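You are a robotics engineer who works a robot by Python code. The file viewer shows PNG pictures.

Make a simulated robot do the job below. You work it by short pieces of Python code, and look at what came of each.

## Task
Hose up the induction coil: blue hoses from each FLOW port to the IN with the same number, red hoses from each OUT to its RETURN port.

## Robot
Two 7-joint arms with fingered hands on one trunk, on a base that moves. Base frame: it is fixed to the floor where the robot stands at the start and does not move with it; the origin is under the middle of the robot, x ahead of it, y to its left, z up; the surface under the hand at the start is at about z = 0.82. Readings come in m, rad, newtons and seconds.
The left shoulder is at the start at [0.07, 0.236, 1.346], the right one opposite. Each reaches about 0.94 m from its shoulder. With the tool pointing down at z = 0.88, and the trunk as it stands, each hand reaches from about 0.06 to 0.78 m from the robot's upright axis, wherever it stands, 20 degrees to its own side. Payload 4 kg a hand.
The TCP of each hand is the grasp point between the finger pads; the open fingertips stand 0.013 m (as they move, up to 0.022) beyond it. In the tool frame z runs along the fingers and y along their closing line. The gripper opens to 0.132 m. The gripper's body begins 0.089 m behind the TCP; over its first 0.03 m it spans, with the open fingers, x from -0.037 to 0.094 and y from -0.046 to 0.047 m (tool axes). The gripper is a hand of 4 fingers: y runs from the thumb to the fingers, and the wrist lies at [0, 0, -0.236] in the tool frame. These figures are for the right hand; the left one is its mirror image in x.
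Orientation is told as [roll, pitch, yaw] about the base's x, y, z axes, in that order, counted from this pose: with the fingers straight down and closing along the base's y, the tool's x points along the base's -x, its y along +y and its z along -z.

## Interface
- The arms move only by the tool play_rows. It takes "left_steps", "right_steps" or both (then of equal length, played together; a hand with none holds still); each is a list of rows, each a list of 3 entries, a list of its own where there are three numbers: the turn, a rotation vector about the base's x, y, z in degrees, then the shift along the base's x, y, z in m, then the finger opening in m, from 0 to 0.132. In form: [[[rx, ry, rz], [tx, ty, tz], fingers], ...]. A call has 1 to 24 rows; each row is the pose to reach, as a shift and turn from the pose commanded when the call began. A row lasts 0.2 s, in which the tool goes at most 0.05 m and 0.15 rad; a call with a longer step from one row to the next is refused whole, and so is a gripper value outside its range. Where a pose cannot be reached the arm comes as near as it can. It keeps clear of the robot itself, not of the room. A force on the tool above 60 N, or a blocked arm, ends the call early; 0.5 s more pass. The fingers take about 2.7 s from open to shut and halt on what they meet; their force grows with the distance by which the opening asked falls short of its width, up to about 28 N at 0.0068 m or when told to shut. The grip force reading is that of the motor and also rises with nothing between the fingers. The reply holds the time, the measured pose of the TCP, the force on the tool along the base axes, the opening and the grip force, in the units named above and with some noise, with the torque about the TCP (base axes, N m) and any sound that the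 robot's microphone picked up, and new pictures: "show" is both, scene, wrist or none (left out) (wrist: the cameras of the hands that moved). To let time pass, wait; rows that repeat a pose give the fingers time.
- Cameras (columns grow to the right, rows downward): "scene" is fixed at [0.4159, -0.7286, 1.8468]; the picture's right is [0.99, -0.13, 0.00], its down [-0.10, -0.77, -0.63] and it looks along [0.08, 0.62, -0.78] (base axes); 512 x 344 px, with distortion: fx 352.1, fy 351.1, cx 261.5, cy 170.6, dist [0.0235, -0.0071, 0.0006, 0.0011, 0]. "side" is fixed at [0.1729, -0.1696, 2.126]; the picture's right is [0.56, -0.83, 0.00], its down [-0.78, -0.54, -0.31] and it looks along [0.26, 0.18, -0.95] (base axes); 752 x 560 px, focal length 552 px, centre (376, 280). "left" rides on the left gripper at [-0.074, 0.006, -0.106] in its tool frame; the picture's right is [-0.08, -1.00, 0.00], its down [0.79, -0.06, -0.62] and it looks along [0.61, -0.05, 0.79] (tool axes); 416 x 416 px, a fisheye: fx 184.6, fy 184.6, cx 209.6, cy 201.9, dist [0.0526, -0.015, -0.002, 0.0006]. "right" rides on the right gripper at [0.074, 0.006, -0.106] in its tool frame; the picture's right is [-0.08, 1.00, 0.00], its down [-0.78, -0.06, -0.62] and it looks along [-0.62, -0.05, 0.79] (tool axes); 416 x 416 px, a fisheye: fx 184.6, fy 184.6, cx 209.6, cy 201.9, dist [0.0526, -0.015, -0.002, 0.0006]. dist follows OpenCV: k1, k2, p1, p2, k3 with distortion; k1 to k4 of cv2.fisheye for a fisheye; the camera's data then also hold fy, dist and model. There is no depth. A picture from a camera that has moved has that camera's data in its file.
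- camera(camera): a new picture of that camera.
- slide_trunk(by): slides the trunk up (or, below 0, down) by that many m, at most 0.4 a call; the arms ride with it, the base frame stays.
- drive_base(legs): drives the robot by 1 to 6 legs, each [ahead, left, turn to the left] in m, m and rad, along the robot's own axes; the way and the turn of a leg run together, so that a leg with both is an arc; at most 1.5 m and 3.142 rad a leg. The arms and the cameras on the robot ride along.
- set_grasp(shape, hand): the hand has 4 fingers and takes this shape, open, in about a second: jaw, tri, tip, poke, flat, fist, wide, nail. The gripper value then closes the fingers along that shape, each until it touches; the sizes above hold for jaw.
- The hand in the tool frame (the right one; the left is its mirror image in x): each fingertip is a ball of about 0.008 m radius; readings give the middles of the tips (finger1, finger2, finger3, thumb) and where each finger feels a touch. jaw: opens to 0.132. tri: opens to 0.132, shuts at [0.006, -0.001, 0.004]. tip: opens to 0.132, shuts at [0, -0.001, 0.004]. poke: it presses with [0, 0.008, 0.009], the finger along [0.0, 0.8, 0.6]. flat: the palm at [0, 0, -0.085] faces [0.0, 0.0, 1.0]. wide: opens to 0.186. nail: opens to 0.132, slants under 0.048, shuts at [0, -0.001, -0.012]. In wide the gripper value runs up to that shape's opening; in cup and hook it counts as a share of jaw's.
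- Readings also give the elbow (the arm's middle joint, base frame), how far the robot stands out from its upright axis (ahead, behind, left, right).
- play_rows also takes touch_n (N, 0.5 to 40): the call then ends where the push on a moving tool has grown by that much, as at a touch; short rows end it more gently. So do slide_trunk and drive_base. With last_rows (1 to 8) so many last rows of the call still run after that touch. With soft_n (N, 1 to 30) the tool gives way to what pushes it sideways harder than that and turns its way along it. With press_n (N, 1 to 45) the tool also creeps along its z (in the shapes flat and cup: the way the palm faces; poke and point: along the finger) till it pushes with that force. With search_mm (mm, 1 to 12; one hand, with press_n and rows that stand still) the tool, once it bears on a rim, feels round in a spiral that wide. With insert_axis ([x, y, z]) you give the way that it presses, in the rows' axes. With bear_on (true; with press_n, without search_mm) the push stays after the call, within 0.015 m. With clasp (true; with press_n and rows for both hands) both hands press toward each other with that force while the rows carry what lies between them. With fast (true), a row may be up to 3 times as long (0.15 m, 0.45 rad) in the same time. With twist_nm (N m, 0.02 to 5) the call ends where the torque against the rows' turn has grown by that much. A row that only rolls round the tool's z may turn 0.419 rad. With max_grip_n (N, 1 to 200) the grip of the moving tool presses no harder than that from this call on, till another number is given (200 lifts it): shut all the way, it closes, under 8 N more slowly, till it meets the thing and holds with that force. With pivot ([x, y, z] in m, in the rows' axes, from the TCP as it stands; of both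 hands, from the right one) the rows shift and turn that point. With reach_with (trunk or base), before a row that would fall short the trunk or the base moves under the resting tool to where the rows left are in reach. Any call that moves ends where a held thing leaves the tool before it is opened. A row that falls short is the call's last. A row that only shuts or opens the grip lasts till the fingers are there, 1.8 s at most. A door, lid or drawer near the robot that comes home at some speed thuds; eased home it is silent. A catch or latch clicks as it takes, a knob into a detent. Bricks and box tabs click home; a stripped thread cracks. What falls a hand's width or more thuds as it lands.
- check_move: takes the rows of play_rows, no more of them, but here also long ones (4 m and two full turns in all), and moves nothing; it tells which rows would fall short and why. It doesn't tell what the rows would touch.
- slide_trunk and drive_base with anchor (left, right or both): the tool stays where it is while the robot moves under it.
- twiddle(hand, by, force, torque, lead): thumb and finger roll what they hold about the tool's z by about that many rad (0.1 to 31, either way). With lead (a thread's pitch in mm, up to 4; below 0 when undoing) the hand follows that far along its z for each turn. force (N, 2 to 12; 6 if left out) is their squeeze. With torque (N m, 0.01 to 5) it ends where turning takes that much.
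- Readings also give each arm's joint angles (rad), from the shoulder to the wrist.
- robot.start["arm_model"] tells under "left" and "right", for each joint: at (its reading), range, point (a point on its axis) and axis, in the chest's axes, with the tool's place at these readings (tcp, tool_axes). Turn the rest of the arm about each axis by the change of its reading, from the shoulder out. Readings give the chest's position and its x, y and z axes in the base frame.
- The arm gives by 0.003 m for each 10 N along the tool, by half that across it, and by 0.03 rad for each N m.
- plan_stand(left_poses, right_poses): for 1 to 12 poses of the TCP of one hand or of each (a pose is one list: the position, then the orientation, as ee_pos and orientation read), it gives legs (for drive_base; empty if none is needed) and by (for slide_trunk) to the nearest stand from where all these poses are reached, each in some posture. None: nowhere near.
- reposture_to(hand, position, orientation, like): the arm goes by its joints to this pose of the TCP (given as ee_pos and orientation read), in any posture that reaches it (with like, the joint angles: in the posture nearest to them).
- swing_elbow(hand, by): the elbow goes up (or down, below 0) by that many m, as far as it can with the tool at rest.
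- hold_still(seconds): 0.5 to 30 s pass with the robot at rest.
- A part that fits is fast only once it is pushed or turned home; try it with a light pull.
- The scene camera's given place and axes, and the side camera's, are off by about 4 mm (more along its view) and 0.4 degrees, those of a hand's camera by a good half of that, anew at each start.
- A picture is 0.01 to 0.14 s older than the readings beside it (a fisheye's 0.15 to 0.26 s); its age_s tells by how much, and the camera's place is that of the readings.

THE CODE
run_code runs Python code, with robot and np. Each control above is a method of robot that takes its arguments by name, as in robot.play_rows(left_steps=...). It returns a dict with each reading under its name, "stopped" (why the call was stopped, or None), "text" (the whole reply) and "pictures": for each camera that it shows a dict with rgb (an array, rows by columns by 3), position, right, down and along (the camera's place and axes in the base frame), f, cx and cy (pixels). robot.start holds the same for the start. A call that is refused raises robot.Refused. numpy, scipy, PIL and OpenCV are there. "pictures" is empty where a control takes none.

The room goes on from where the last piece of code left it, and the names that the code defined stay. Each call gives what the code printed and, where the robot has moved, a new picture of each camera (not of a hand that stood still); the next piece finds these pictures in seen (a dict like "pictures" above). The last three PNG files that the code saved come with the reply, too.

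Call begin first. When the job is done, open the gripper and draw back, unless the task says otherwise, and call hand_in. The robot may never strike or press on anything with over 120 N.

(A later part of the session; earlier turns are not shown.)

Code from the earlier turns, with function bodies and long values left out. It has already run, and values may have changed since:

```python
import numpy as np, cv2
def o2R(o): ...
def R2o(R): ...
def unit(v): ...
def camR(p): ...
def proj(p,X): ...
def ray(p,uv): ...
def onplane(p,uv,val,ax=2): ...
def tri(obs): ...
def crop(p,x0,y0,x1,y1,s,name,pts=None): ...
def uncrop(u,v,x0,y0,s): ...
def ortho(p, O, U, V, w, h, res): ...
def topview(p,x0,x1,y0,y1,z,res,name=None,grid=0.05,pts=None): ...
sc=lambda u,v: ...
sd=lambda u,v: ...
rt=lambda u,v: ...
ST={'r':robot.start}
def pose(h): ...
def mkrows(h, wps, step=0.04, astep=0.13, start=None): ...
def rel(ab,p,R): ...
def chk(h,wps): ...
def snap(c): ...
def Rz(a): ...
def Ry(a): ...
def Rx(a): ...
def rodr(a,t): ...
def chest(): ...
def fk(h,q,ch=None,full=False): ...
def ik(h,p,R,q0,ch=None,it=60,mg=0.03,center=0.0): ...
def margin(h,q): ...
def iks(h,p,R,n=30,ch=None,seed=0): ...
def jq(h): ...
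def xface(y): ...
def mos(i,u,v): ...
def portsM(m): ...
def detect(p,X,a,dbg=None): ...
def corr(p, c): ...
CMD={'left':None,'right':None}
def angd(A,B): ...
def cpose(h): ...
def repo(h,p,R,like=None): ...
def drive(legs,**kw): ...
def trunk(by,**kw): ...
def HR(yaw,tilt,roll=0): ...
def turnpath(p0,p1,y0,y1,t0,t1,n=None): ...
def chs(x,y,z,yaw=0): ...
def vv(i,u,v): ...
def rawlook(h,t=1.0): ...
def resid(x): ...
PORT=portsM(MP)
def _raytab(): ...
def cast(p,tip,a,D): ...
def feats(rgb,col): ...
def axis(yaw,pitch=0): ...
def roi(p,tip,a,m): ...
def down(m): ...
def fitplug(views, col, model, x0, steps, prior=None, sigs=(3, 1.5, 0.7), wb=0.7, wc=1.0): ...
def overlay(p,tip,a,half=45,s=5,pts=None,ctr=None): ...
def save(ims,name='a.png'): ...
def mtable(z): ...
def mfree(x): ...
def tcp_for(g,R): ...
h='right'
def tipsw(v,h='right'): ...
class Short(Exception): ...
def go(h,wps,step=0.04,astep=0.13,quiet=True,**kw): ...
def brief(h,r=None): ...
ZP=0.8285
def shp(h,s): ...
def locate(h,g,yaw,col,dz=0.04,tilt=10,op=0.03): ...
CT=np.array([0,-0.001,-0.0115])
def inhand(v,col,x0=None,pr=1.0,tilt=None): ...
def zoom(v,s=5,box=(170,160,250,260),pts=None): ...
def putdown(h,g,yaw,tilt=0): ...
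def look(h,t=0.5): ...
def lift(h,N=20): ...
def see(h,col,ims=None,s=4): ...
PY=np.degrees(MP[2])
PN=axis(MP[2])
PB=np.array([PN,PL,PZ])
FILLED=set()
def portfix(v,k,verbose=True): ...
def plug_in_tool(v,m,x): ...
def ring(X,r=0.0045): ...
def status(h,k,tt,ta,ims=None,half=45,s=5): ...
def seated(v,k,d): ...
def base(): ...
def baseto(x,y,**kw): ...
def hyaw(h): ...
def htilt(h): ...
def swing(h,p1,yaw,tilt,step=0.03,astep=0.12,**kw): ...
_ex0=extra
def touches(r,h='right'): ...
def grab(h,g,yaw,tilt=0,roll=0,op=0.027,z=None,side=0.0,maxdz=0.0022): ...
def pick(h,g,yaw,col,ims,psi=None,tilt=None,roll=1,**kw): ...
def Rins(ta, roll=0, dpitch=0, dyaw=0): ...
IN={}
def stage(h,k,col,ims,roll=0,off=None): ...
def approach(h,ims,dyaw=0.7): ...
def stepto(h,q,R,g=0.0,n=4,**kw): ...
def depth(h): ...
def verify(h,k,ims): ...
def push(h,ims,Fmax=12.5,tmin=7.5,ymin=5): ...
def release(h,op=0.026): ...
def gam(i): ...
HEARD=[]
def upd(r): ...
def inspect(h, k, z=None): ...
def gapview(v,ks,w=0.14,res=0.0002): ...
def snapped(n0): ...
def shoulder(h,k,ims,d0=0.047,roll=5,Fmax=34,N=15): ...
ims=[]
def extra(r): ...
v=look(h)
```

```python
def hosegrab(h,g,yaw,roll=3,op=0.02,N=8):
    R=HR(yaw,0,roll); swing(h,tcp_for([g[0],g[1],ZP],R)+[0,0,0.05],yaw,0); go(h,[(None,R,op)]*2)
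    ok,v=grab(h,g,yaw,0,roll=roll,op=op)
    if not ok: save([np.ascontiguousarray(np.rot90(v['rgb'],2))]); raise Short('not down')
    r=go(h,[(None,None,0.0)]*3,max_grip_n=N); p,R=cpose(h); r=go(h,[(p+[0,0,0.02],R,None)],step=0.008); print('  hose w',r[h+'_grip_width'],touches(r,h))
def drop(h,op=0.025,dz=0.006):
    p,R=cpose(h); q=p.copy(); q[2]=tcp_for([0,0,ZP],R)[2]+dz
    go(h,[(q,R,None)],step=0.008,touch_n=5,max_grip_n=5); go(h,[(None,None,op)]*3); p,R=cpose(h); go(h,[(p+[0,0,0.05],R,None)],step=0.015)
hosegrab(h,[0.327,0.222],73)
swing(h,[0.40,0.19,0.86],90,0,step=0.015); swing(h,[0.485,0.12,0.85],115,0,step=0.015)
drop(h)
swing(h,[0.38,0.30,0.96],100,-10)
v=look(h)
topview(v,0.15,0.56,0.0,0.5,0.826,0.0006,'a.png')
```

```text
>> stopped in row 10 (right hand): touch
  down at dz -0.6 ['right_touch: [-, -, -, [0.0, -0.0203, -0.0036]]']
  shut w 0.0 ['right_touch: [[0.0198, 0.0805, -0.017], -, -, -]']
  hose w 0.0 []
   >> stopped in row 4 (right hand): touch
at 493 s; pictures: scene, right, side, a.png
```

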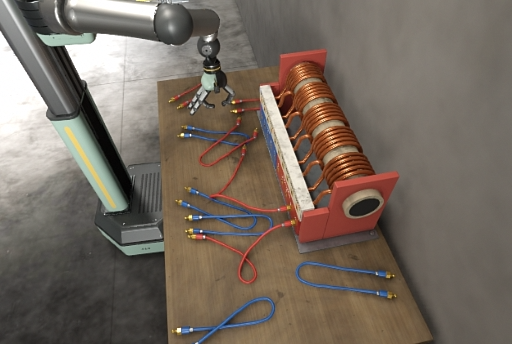

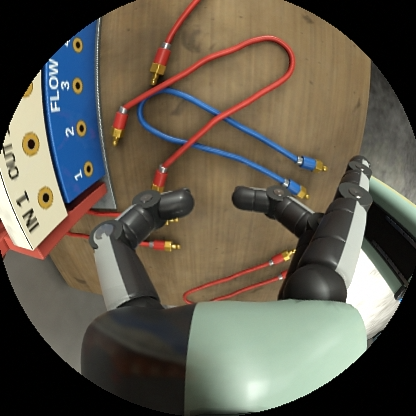

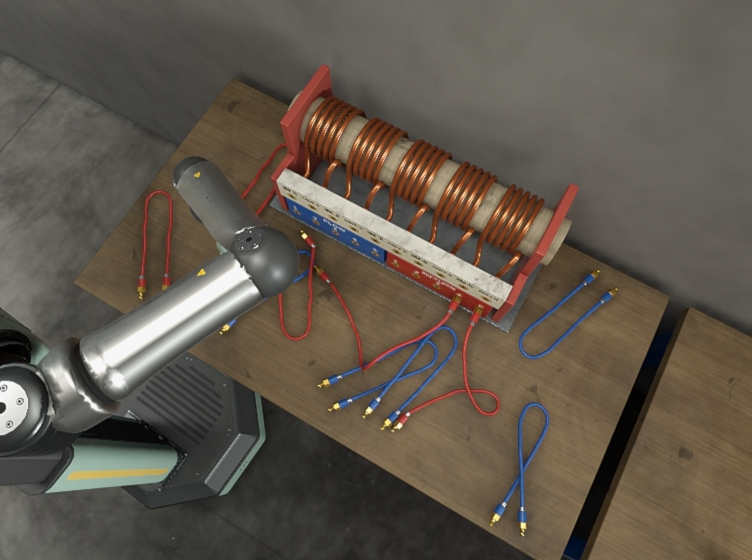

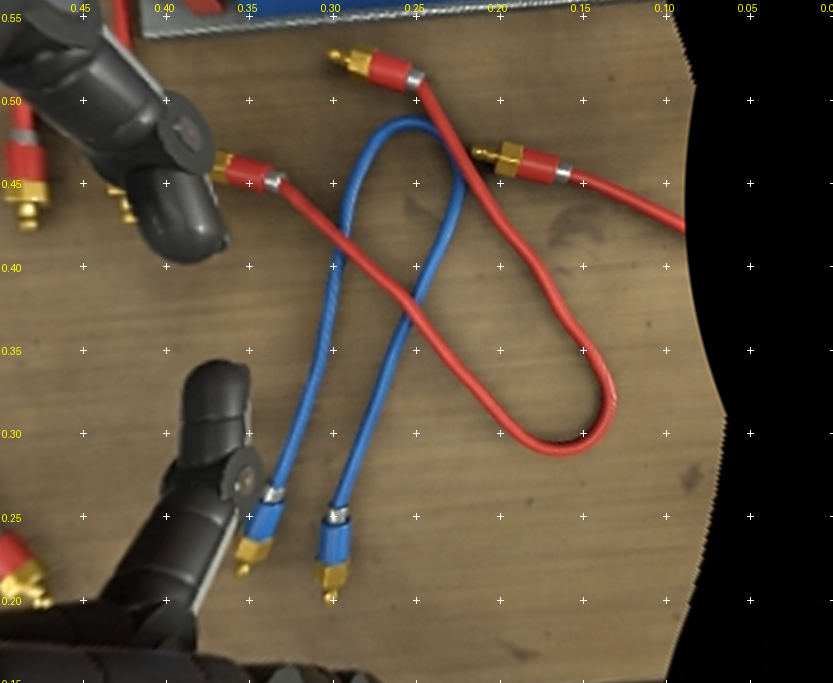

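```python
TILT=10
ims=[]
try:
    v,xa,m=pick(h,[0.461,0.174],78,'r',ims,psi=0,tilt=3,roll=2)
    swing(h,[0.40,0.15,0.98],78,5)
    baseto(-0.11,0.0)
    brief(h)
finally: save(ims)
```

```text
located [0.459  0.1777] 76.3 cost 71
   >> stopped in row 10 (right hand): touch
  down at dz -0.0 ['right_touch: [-, -, -, [0.0015, -0.0233, -0.0032]]']
  shut w 0.0158 ['right_touch: [[0.0225, 0.094, -0.0002], [0.0002, 0.0092, -0.012], [-0.0223, 0.0919, 0.0042], [0.0002, -0.0127, -0.0102]]']
  held w 0.012 gf 20.2
  in hand [-0.8 -2.3  0.3] [0.3 8.2] 130
base [-0.114, 0.0021, -0.01] None
right t 511.2 pos [0.3858, -0.3176, 0.9804] o [-0.009, -0.086, 1.34] F [0.1, 0.5, -0.1] w 0.0109 gf 20.3 q [ 1.6   0.99 -1.98  1.78 -1.11 -0.02 -0.58]
at 511 s; pictures: scene, right, left, side, a.png
```

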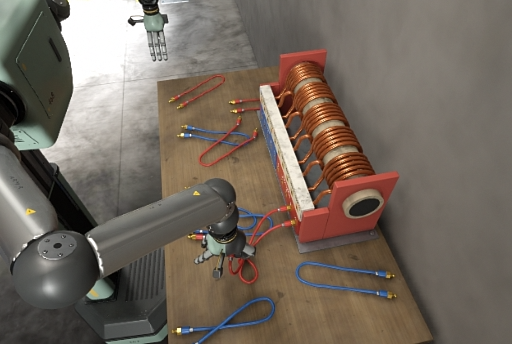

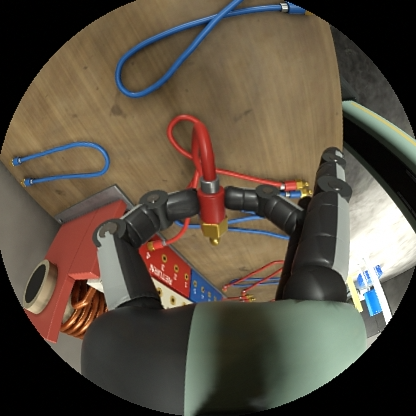

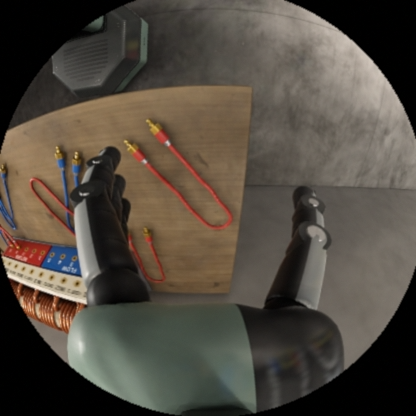

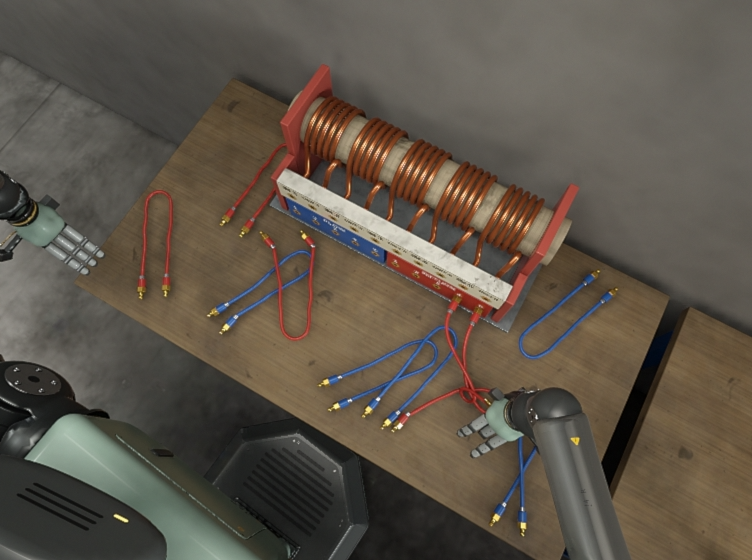

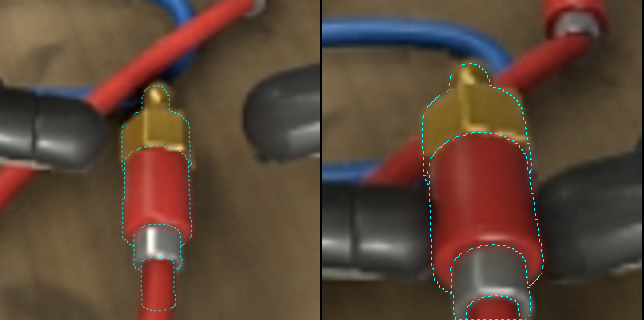

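```python
def putdown(h,g,yaw,tilt=3,op=0.028):
    R=HR(yaw,tilt,2); p=tcp_for([g[0],g[1],ZP],R)
    swing(h,p+[0,0,0.04],yaw,tilt,step=0.02); go(h,[(p+[0,0,0.02],R,None)],max_grip_n=5)
    go(h,[(p+[0,0,0.002],R,None)],step=0.004,touch_n=5)
    go(h,[(None,None,op)]*3); p,R=cpose(h); go(h,[(p+[0,0,0.05],R,None)],step=0.015)
swing(h,[0.27,-0.33,0.93],130,3)
putdown(h,[0.23,-0.335],145)
v=look(h); ims=[np.ascontiguousarray(np.rot90(v['rgb'],2))]
swing(h,[0.40,-0.15,0.98],90,0)
baseto(-0.11,0.44)
try:
    v,xa,m=pick(h,[0.457,0.348],75,'r',ims,roll=1.5)
finally: save(ims)
```

```text
base [-0.1101, 0.4389, -0.003] None
located [0.454  0.3437] 71.7 cost 64
   >> stopped in row 9 (right hand): touch
  down at dz 0.5 ['right_touch: [-, -, -, [0.0062, -0.0162, -0.0034]]']
  shut w 0.0149 ['right_touch: [[0.0244, 0.0997, -0.0033], [0.0002, 0.0081, -0.0133], [-0.0224, 0.0916, 0.0039], [0.0019, -0.0111, -0.0088]]']
  held w 0.0127 gf 8.5
  in hand [ 1.1 -1.2  0.3] [-3.3 -3.1] 157
at 539 s; pictures: scene, right, left, side, a.png
```

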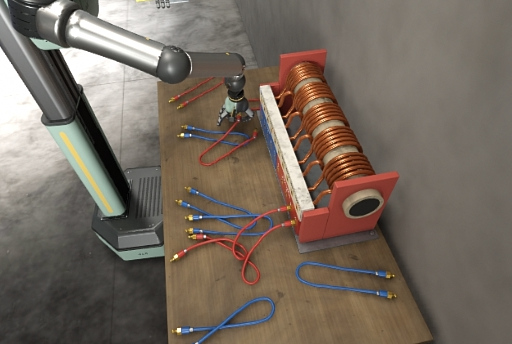

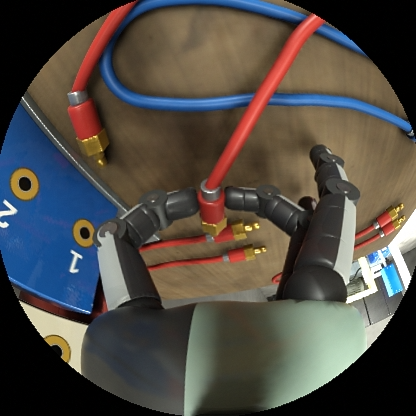

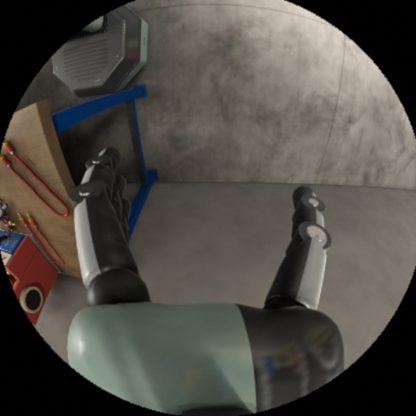

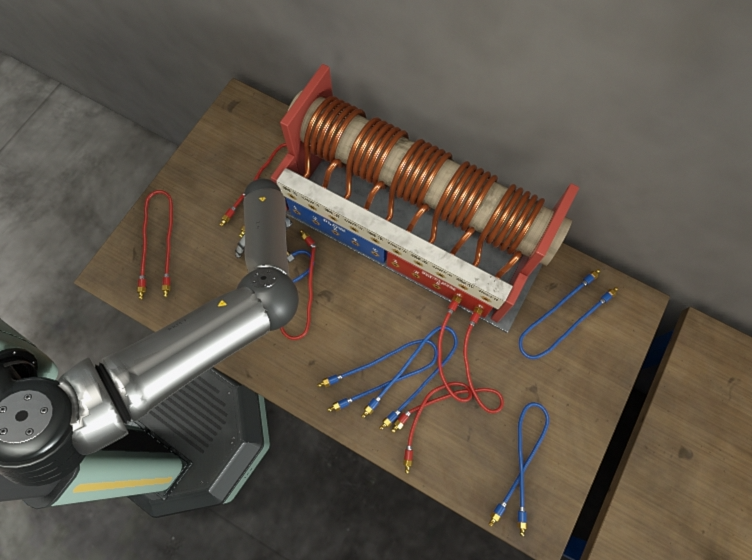

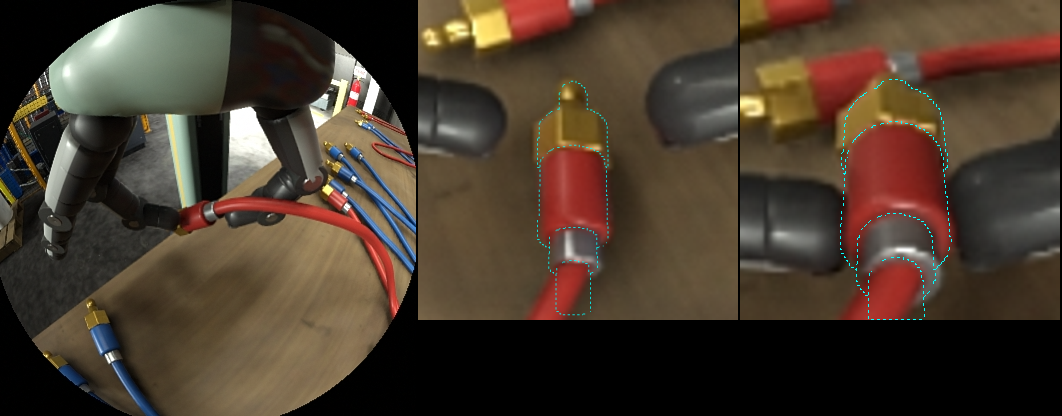

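```python
ims=[]
r=go(h,[(None,None,0.0)]*4,max_grip_n=20); print(r['right_grip_width'],r['right_grip_force'],touches(r)); see(h,'r',ims)
swing(h,[0.40,0.28,0.98],70,10,step=0.02); swing(h,[0.27,0.20,1.05],25,10,step=0.02)
baseto(-0.11,0.08); brief(h); see(h,'r',ims)
topview(snap('side'),0.12,0.62,-0.5,0.6,0.826,0.001,'b.png'); save(ims)
```

```text
0.0127 8.8 ['right_touch: [-, [-0.0003, 0.0078, -0.0117], -, [-0.0003, -0.0108, -0.0111]]']
  in hand [ 1.2 -1.2  0.2] [-3.3 -3. ] 157
base [-0.1108, 0.0808, 0.01] None
right t 548.0 pos [0.2758, -0.1549, 1.0477] o [-0.003, -0.176, 0.449] F [0.6, 0.2, -0.7] w 0.0117 gf 9.1 q [ 1.62  1.09 -1.83  2.43 -1.3  -0.28  0.87]
  in hand [ 1.6 -1.5  0.2] [-7.1  2.2] 481
at 549 s; pictures: scene, right, left, side, b.png, a.png
```

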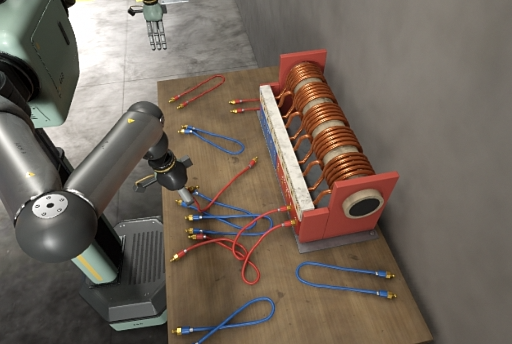

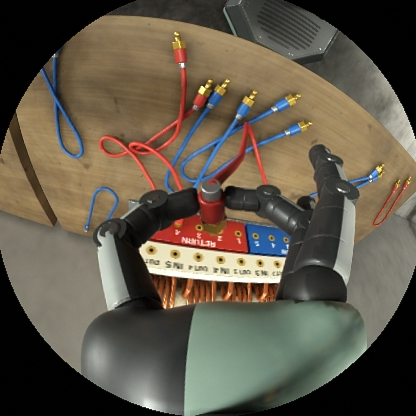

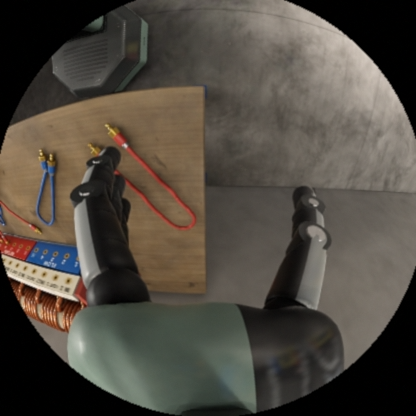

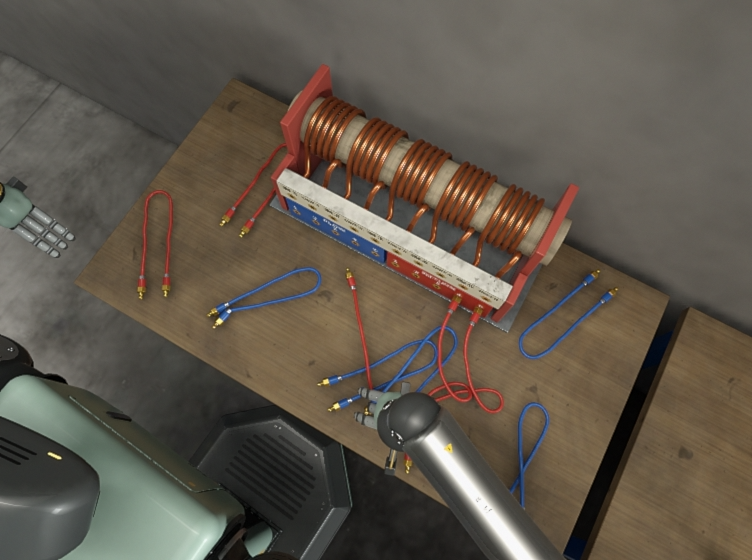

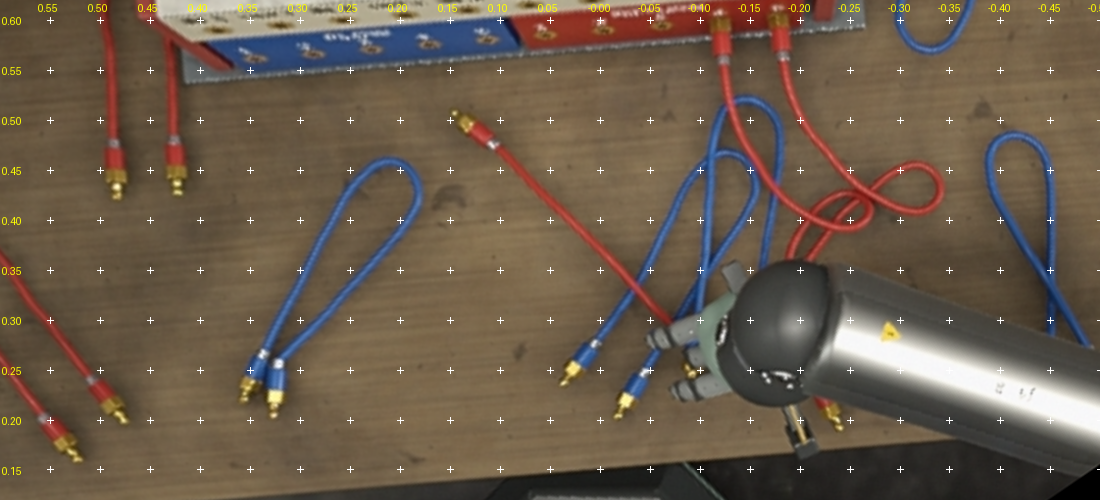

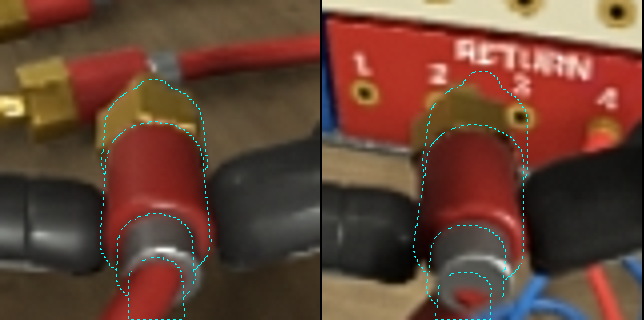

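```python
def third(r,h):
    t=touches(r,h)
    if not t: return False
    import re
    parts=re.findall(r'-(?=[,\]])|\[[^\[\]]*\]',t[0].split(':',1)[1].strip()[1:])
    return len(parts)>2 and parts[2]!='-'
def push(h,ims,Fmax=27,tmin=7.5,ymin=5):
    P0,RI=IN['P0'],IN['RI']; cpose(h); off=np.zeros(3); n0=len(HEARD); log=[]
    _,x=Rins(IN['ta'],IN['roll'],dyaw=0.7); x2=np.array([max(x[0],ymin),max(x[1],tmin if IN['k']<10 else 0)])
    for dd in [-0.002,0.001,0.003,0.005,0.008,0.011,0.0135]+list(np.arange(0.016,0.0305,0.0018)):
        t=np.clip((dd-0.005)/0.0085,0,1); y=x+(x2-x)*t; R=HR(PY+y[0],y[1],IN['roll']); q=P0+PN*dd+off+RI@CT-R@CT
        F,r=stepto(h,q,R,max_grip_n=200 if dd>0.004 else 20)
        if dd>0.002: off=off+PB.T@np.array([0,F[1],F[2]])*0.00012
        log.append('%.0f:%.0f/%.0f/%.0f'%(dd*1000,*F))
        if dd<=0.003 and F[0]<-4.5:
            e,v,d=depth(h); print('  blocked at',(e*1000).round(1),log); ims.append(gam(zoom(v,4))); raise Short('blocked')
        if snapped(n0) or F[0]<-Fmax or (third(r,h) and dd>0.012 and abs(r[h+'_torque'][2])>0.25) or abs(r[h+'_torque'][1])>0.55: break
    print('  ',' '.join(log),'T',r[h+'_torque'],'gf',r[h+'_grip_force'],'3rd' if third(r,h) else '')
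    if snapped(n0) and F[0]>-10: F,r=stepto(h,q+PN*0.001,R)
    e,v,d=depth(h); print('  depth',(e*1000).round(1),'snap',snapped(n0)); ims.append(gam(zoom(v,4))); IN['F']=F; IN['depth']=e[0]
    return snapped(n0)
def release(h,op=0.028):
    q,R=CMD[h]; q=q+PN*(IN['F'][0]+1)*0.00042
    F,r=stepto(h,q,R,max_grip_n=8); F2,r=stepto(h,q,R,op,n=3); print('  released',F.round(1),F2.round(1),r[h+'_grip_width'],touches(r,h))
    go(h,[(q-PN*0.003+[0,0,0.012],R,None),(q-PN*0.008+[0,0,0.022],R,None)],step=0.008); r=go(h,[(q-PN*0.02+[0,0,0.045],R,0.05)],step=0.01); FILLED.add(IN['k'])
    if touches(r,h): print('  STILL TOUCHING',touches(r,h))
ims=[]
try:
    stage(h,7,'r',ims); approach(h,ims); ok=push(h,ims)
finally: save(ims)
```

```text
in hand [ 2.6 -1.   0.3] [-4.6  1. ] 339
  hand yaw,tilt [5.3 9. ]
  ports [6, 7, 14, 19] shift(n,l,z) mm [0.1 1.4 0.7] res 0.28
  tip-port (n,l,z) mm [-13.9   0.3  -1. ] axis [1.    0.007 0.001] F [ 0.2  0.1 -0.5] ee-cam [-0.1 -1.2 -0.3] cmd-cam [-1.2 -1.8  0.3]
  ports [4, 6, 14, 19] shift(n,l,z) mm [-0.1  2.   0.6] res 0.22
  tip-port (n,l,z) mm [-4.7 -0.2  0.2] axis [1.    0.008 0.002] F [ 0.4 -0.1 -0.4] ee-cam [-1.  -1.3  0.1] cmd-cam [-1.4 -2.2 -0.3]
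   ## heard: snap
   -2:0/0/-0 1:0/-0/-0 3:-0/0/-0 5:-1/-0/0 8:-3/-0/1 11:-6/0/1 14:-6/0/1 16:-7/-0/2 18:-9/-0/1 20:-13/-0/2 21:-15/1/2 23:-17/-0/2 25:-20/0/1 27:-16/-0/1 T [-0.03, -0.2, -0.14] gf 28.0 
  depth [19.6 -0.7 -1.1] snap True
at 570 s; pictures: scene, right, side, a.png
```

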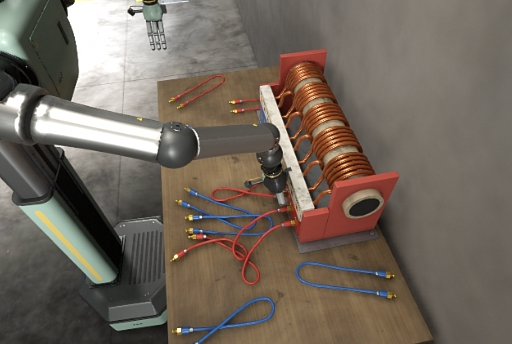

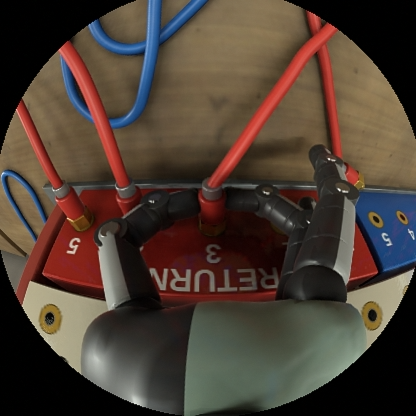

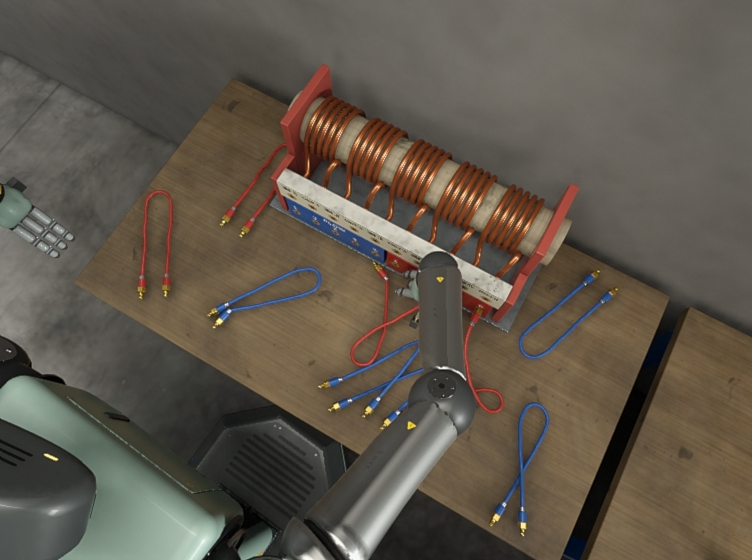

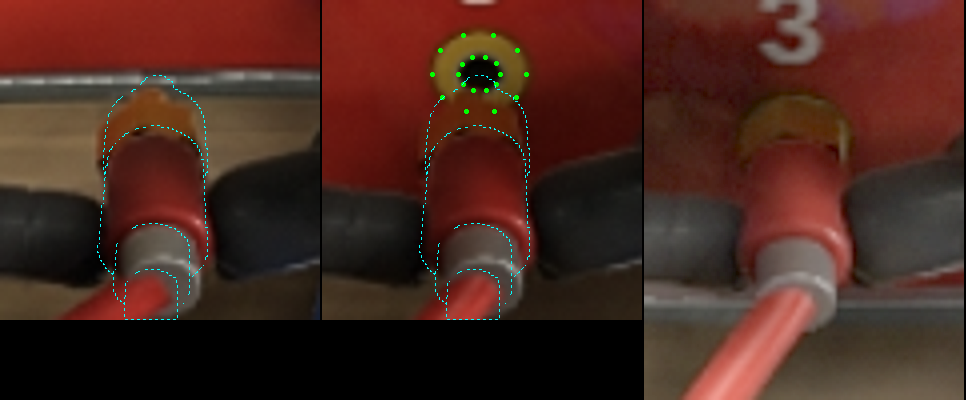

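```python
release(h)
swing(h,[0.46,-0.0,0.96],20,5); swing(h,[0.45,0.03,0.94],40,-10)
v=look(h)
topview(v,0.25,0.62,-0.2,0.3,0.826,0.0006,'a.png')
```

```text
released [-5.1  0.6 -0.6] [-1.4  3.9  0.7] 0.0277 ['right_touch: [-, -, -, [0.0013, -0.0534, -0.0142]]']
at 579 s; pictures: scene, right, side, a.png
```

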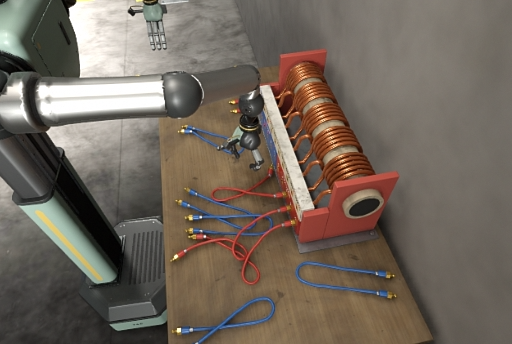

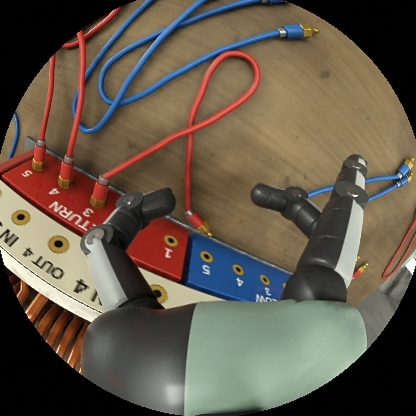

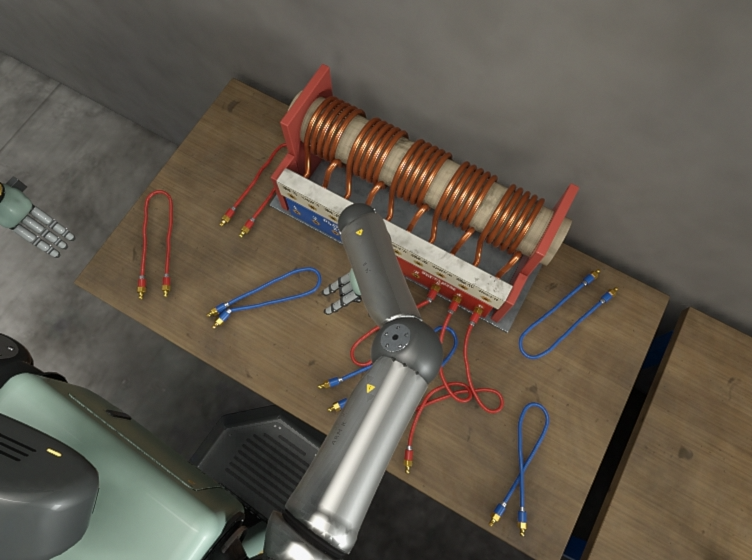

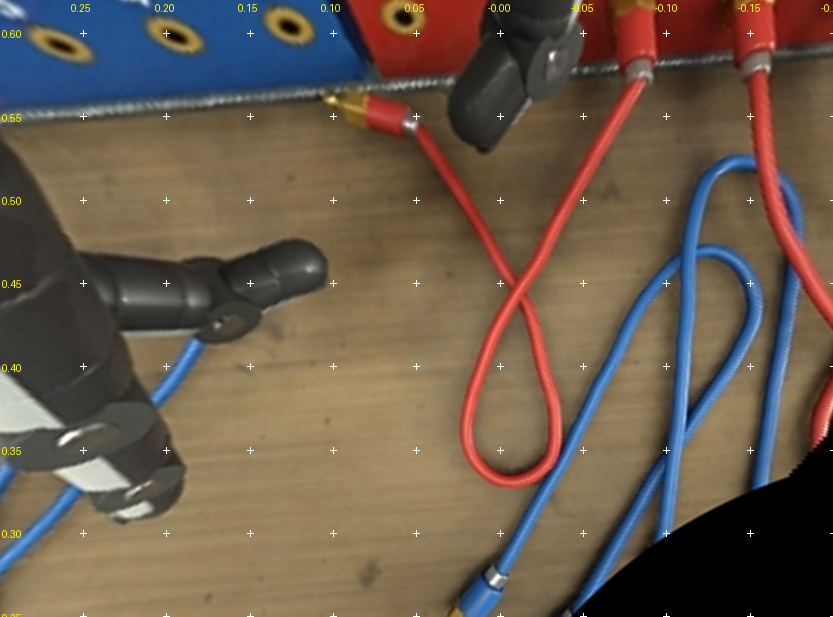

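```python
def hosegrab(h,g,yaw,roll=2,op=0.02,w=0.003,maxdz=0.004):
    R=HR(yaw,0,roll); swing(h,tcp_for([g[0],g[1],ZP],R)+[0,0,0.06],yaw,0); go(h,[(None,R,op)]*3)
    p=tcp_for([g[0],g[1],ZP],R)
    go(h,[(p+[0,0,0.02],R,op)],max_grip_n=5); go(h,[(p+[0,0,-0.005],R,None)],step=0.003,touch_n=3)
    v=look(h); dz=v['tcp'][0][2]-p[2]; print('  down dz',round(dz*1000,1))
    if dz>maxdz: save([np.ascontiguousarray(np.rot90(v['rgb'],2))]); raise Short('not down')
    p1,_=cpose(h); r=go(h,[([p[0],p[1],p1[2]+0.0005],R,None)]); r=go(h,[(None,None,w)]*5); print('  hose w',r[h+'_grip_width'],r[h+'_grip_force'],touches(r,h))
    p,R=cpose(h); r=go(h,[(p+[0,0,0.012],R,None)],step=0.006); print('  lifted',r[h+'_grip_width'],r[h+'_grip_force'],touches(r,h))
    return zoom(v,3,(130,140,300,260)),zoom(look(h),3,(130,140,300,260))
ims=hosegrab(h,[0.505,0.026],33); save(ims)
```

```text
>> stopped in row 9 (right hand): touch
  down dz 0.4
  hose w 0.0052 4.8 ['right_touch: [[0.0233, 0.0914, 0.0029], -, [-0.0229, 0.0904, 0.0033], -]']
  lifted 0.0051 4.4 []
at 590 s; pictures: scene, right, side, a.png
```

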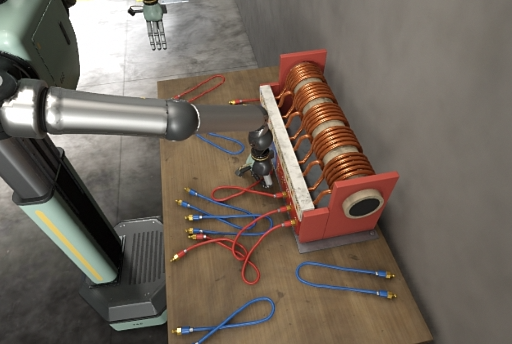

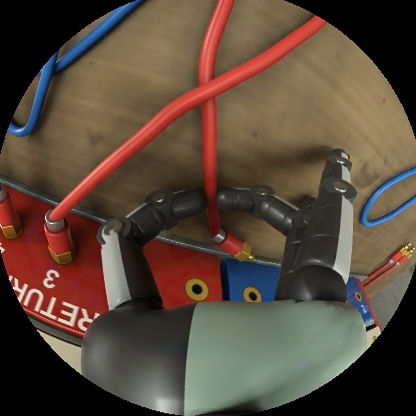

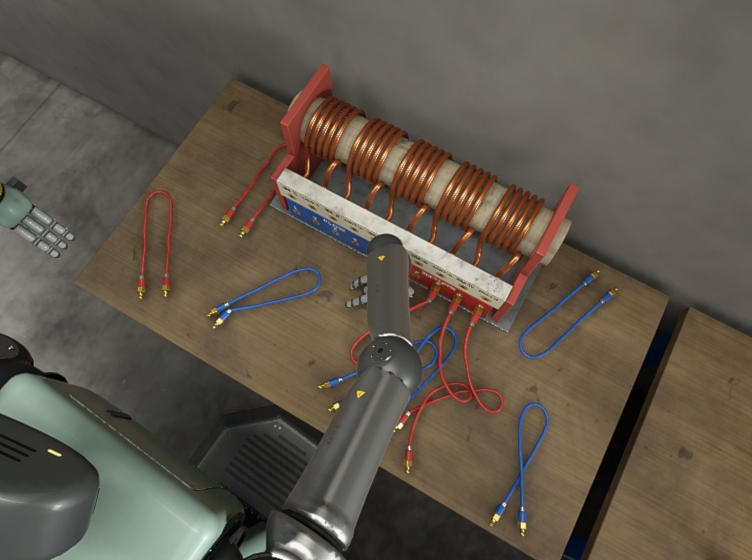

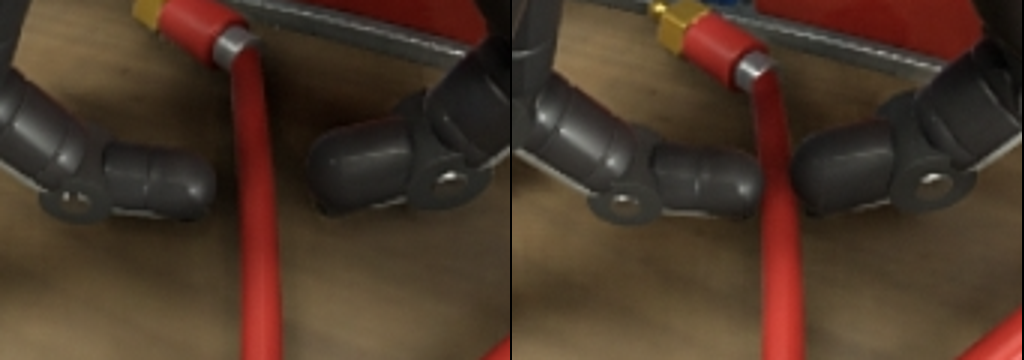

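```python
def letgo(h,op=0.045):
    go(h,[(None,None,op)]*4); p,R=cpose(h); go(h,[(p+[0,0,0.06],R,None)],step=0.015)
p,R=cpose(h)
swing(h,[0.45,0.06,p[2]+0.003],45,0,step=0.01); swing(h,[0.385,0.085,p[2]+0.003],60,0,step=0.01)
p,R=cpose(h); go(h,[(p-[0,0,0.007],R,None)],step=0.004); letgo(h,0.035)
swing(h,[0.42,0.11,0.92],60,-10)
v=look(h)
topview(v,0.2,0.6,-0.15,0.3,0.826,0.0006,'a.png')
```

```text
at 601 s; pictures: scene, right, side, a.png
```

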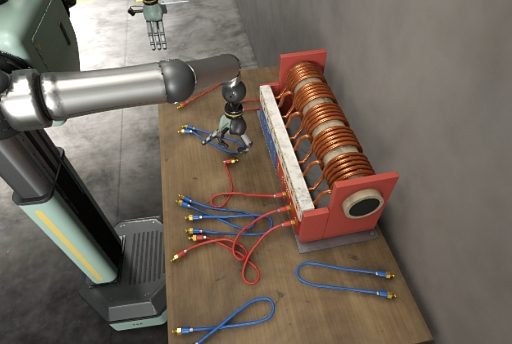

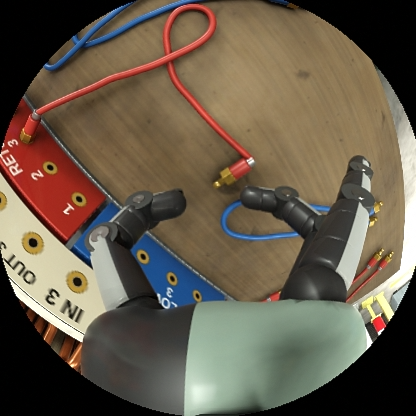

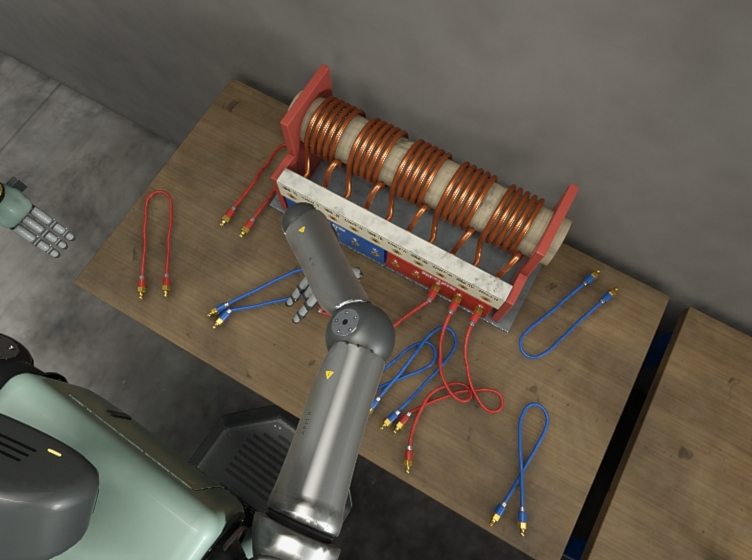

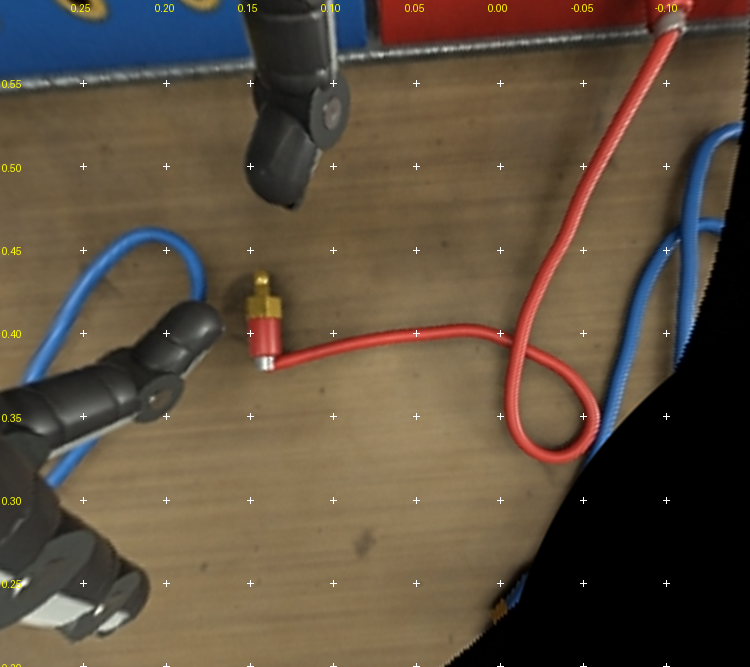

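```python
baseto(-0.11,0.30)
ims=list(hosegrab(h,[0.397,0.075],100))
p,R=cpose(h); z=p[2]+0.004
if ST['r']['right_grip_width']>0.0035:
    swing(h,[0.30,0.11,z],110,0,step=0.012); swing(h,[0.235,0.18,z],115,0,step=0.012); swing(h,[0.27,0.10,z],115,0,step=0.01)
    p,R=cpose(h); go(h,[(p-[0,0,0.008],R,None)],step=0.004); letgo(h,0.035)
swing(h,[0.28,0.16,0.93],110,-10)
v=look(h)
topview(v,0.12,0.55,-0.15,0.4,0.826,0.0008,'a.png')
```

```text
base [-0.1057, 0.3044, -0.003] None
   >> stopped in row 8 (right hand): touch
  down dz 1.4
  hose w 0.003 2.0 ['right_touch: [[0.023, 0.0925, 0.0019], -, [-0.0229, 0.0928, 0.0017], -]']
  lifted 0.0035 2.0 []
at 618 s; pictures: scene, right, left, side, a.png
```

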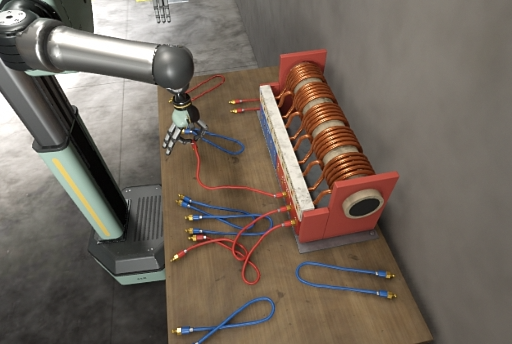

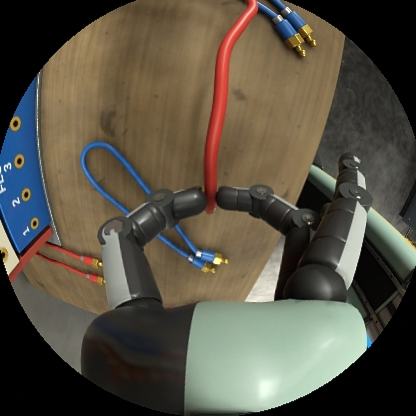

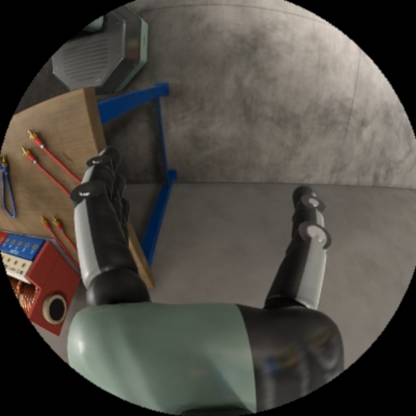

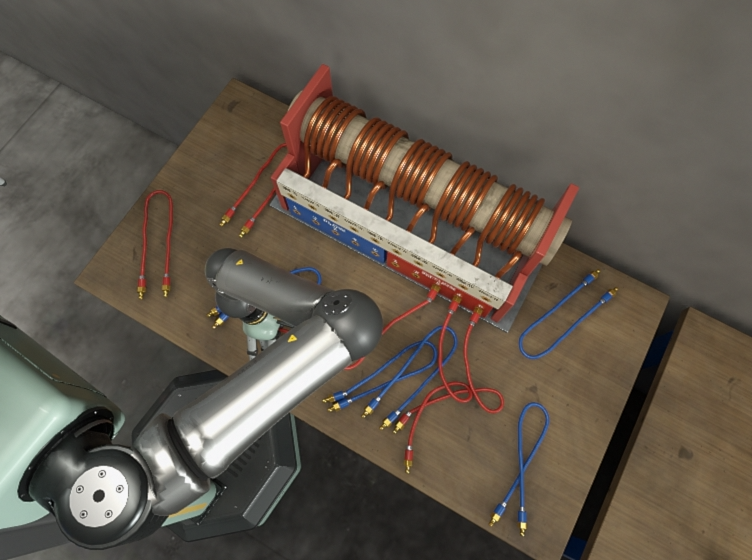

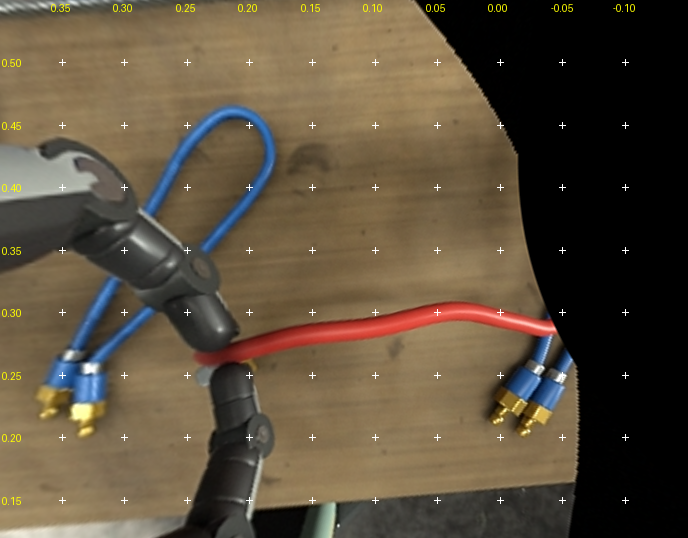

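```python
swing(h,[0.245,0.18,0.90],110,0,step=0.01); swing(h,[0.255,0.13,0.85],110,0,step=0.008); swing(h,[0.268,0.085,0.825],110,0,step=0.008)
p,R=cpose(h); go(h,[(p-[0,0,0.006],R,None)],step=0.003,touch_n=4); letgo(h,0.035)
swing(h,[0.27,0.13,0.92],110,-10)
v=look(h)
topview(v,0.12,0.55,-0.15,0.4,0.826,0.0008,'a.png')
```

```text
at 634 s; pictures: scene, right, side, a.png
```

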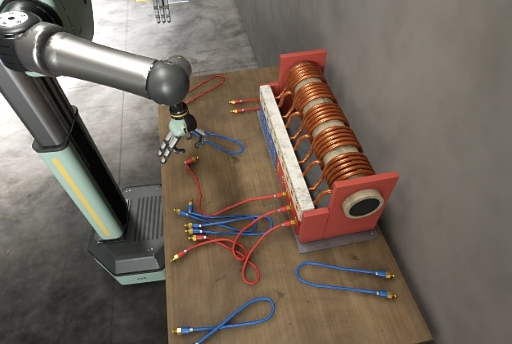

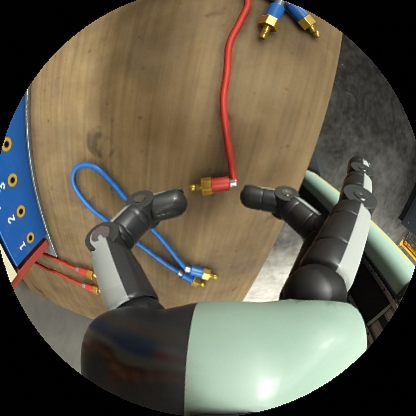

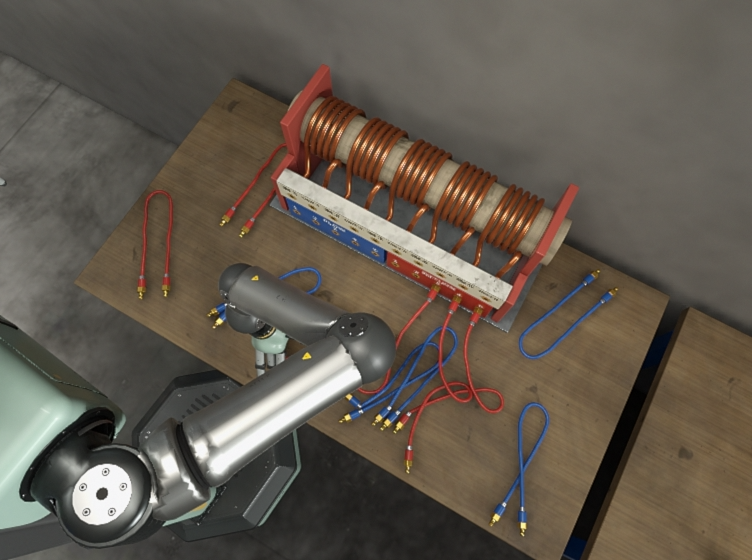

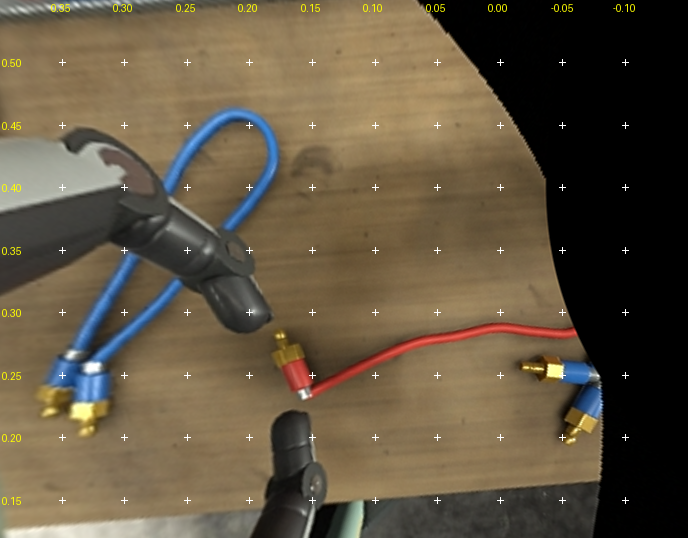

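```python
def baseto(x,y,th=0.0,**kw):
    b=base(); legs=[]; d=np.array([x,y])-b[:2]
    if abs(th-b[2])<0.06:
        d=Rz(np.degrees(-b[2]))[:2,:2]@d; legs=[[d[0],d[1],th-b[2]]]
    elif abs(th)>abs(b[2]):
        d=Rz(np.degrees(-b[2]))[:2,:2]@d; legs=[[d[0],d[1],0],[0,0,th-b[2]]]
    else:
        d=Rz(np.degrees(-th))[:2,:2]@d; legs=[[0,0,th-b[2]],[d[0],d[1],0]]
    r=drive([[float(a) for a in l] for l in legs if np.abs(l).max()>0.002],**kw)
    if r['stopped']: raise Short(r['stopped'])
    return r
def hyaw(h):
    R=cpose(h)[1]; y=R[:,1]; a=np.degrees(np.arctan2(-y[0],y[1])); b=np.degrees(base()[2]); return a+360 if a-b<-140 else a
PARTS=[(0.0035,0.016,0.004,2),(0.016,0.028,0.0096,2),(0.028,0.050,0.0088,1),(0.050,0.058,0.0059,3)]
swing(h,[0.33,0.10,0.99],140,0)
baseto(-0.14,0.36,0.5); brief(h)
ims=[]
try:
    v,xa,m=pick(h,[0.466,0.482],180,'r',ims,roll=1.5)
finally: save(ims)
```

```text
base [-0.1409, 0.3605, 0.504] None
right t 638.1 pos [0.3357, 0.3922, 0.9868] o [-0.003, 0.001, 2.948] F [-0.7, 1.0, 0.6] w 0.0351 gf 0.0 q [ 1.7   0.72 -2.07  2.05 -1.15 -0.11 -1.16]
located [0.4618 0.4827] 183.4 cost 117
   >> stopped in row 10 (right hand): touch
  down at dz 0.4 ['right_touch: [-, -, -, [0.0068, -0.0175, -0.0035]]']
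  shut w 0.0166 ['right_touch: [[0.0236, 0.0992, -0.0029], [0.0001, 0.0081, -0.0116], -, [-0.001, -0.0124, -0.011]]']
  held w 0.0147 gf 8.7
  in hand [ 0.7 -1.6  0.1] [-2.7 -1. ] 175
at 653 s; pictures: scene, right, left, side, a.png
```

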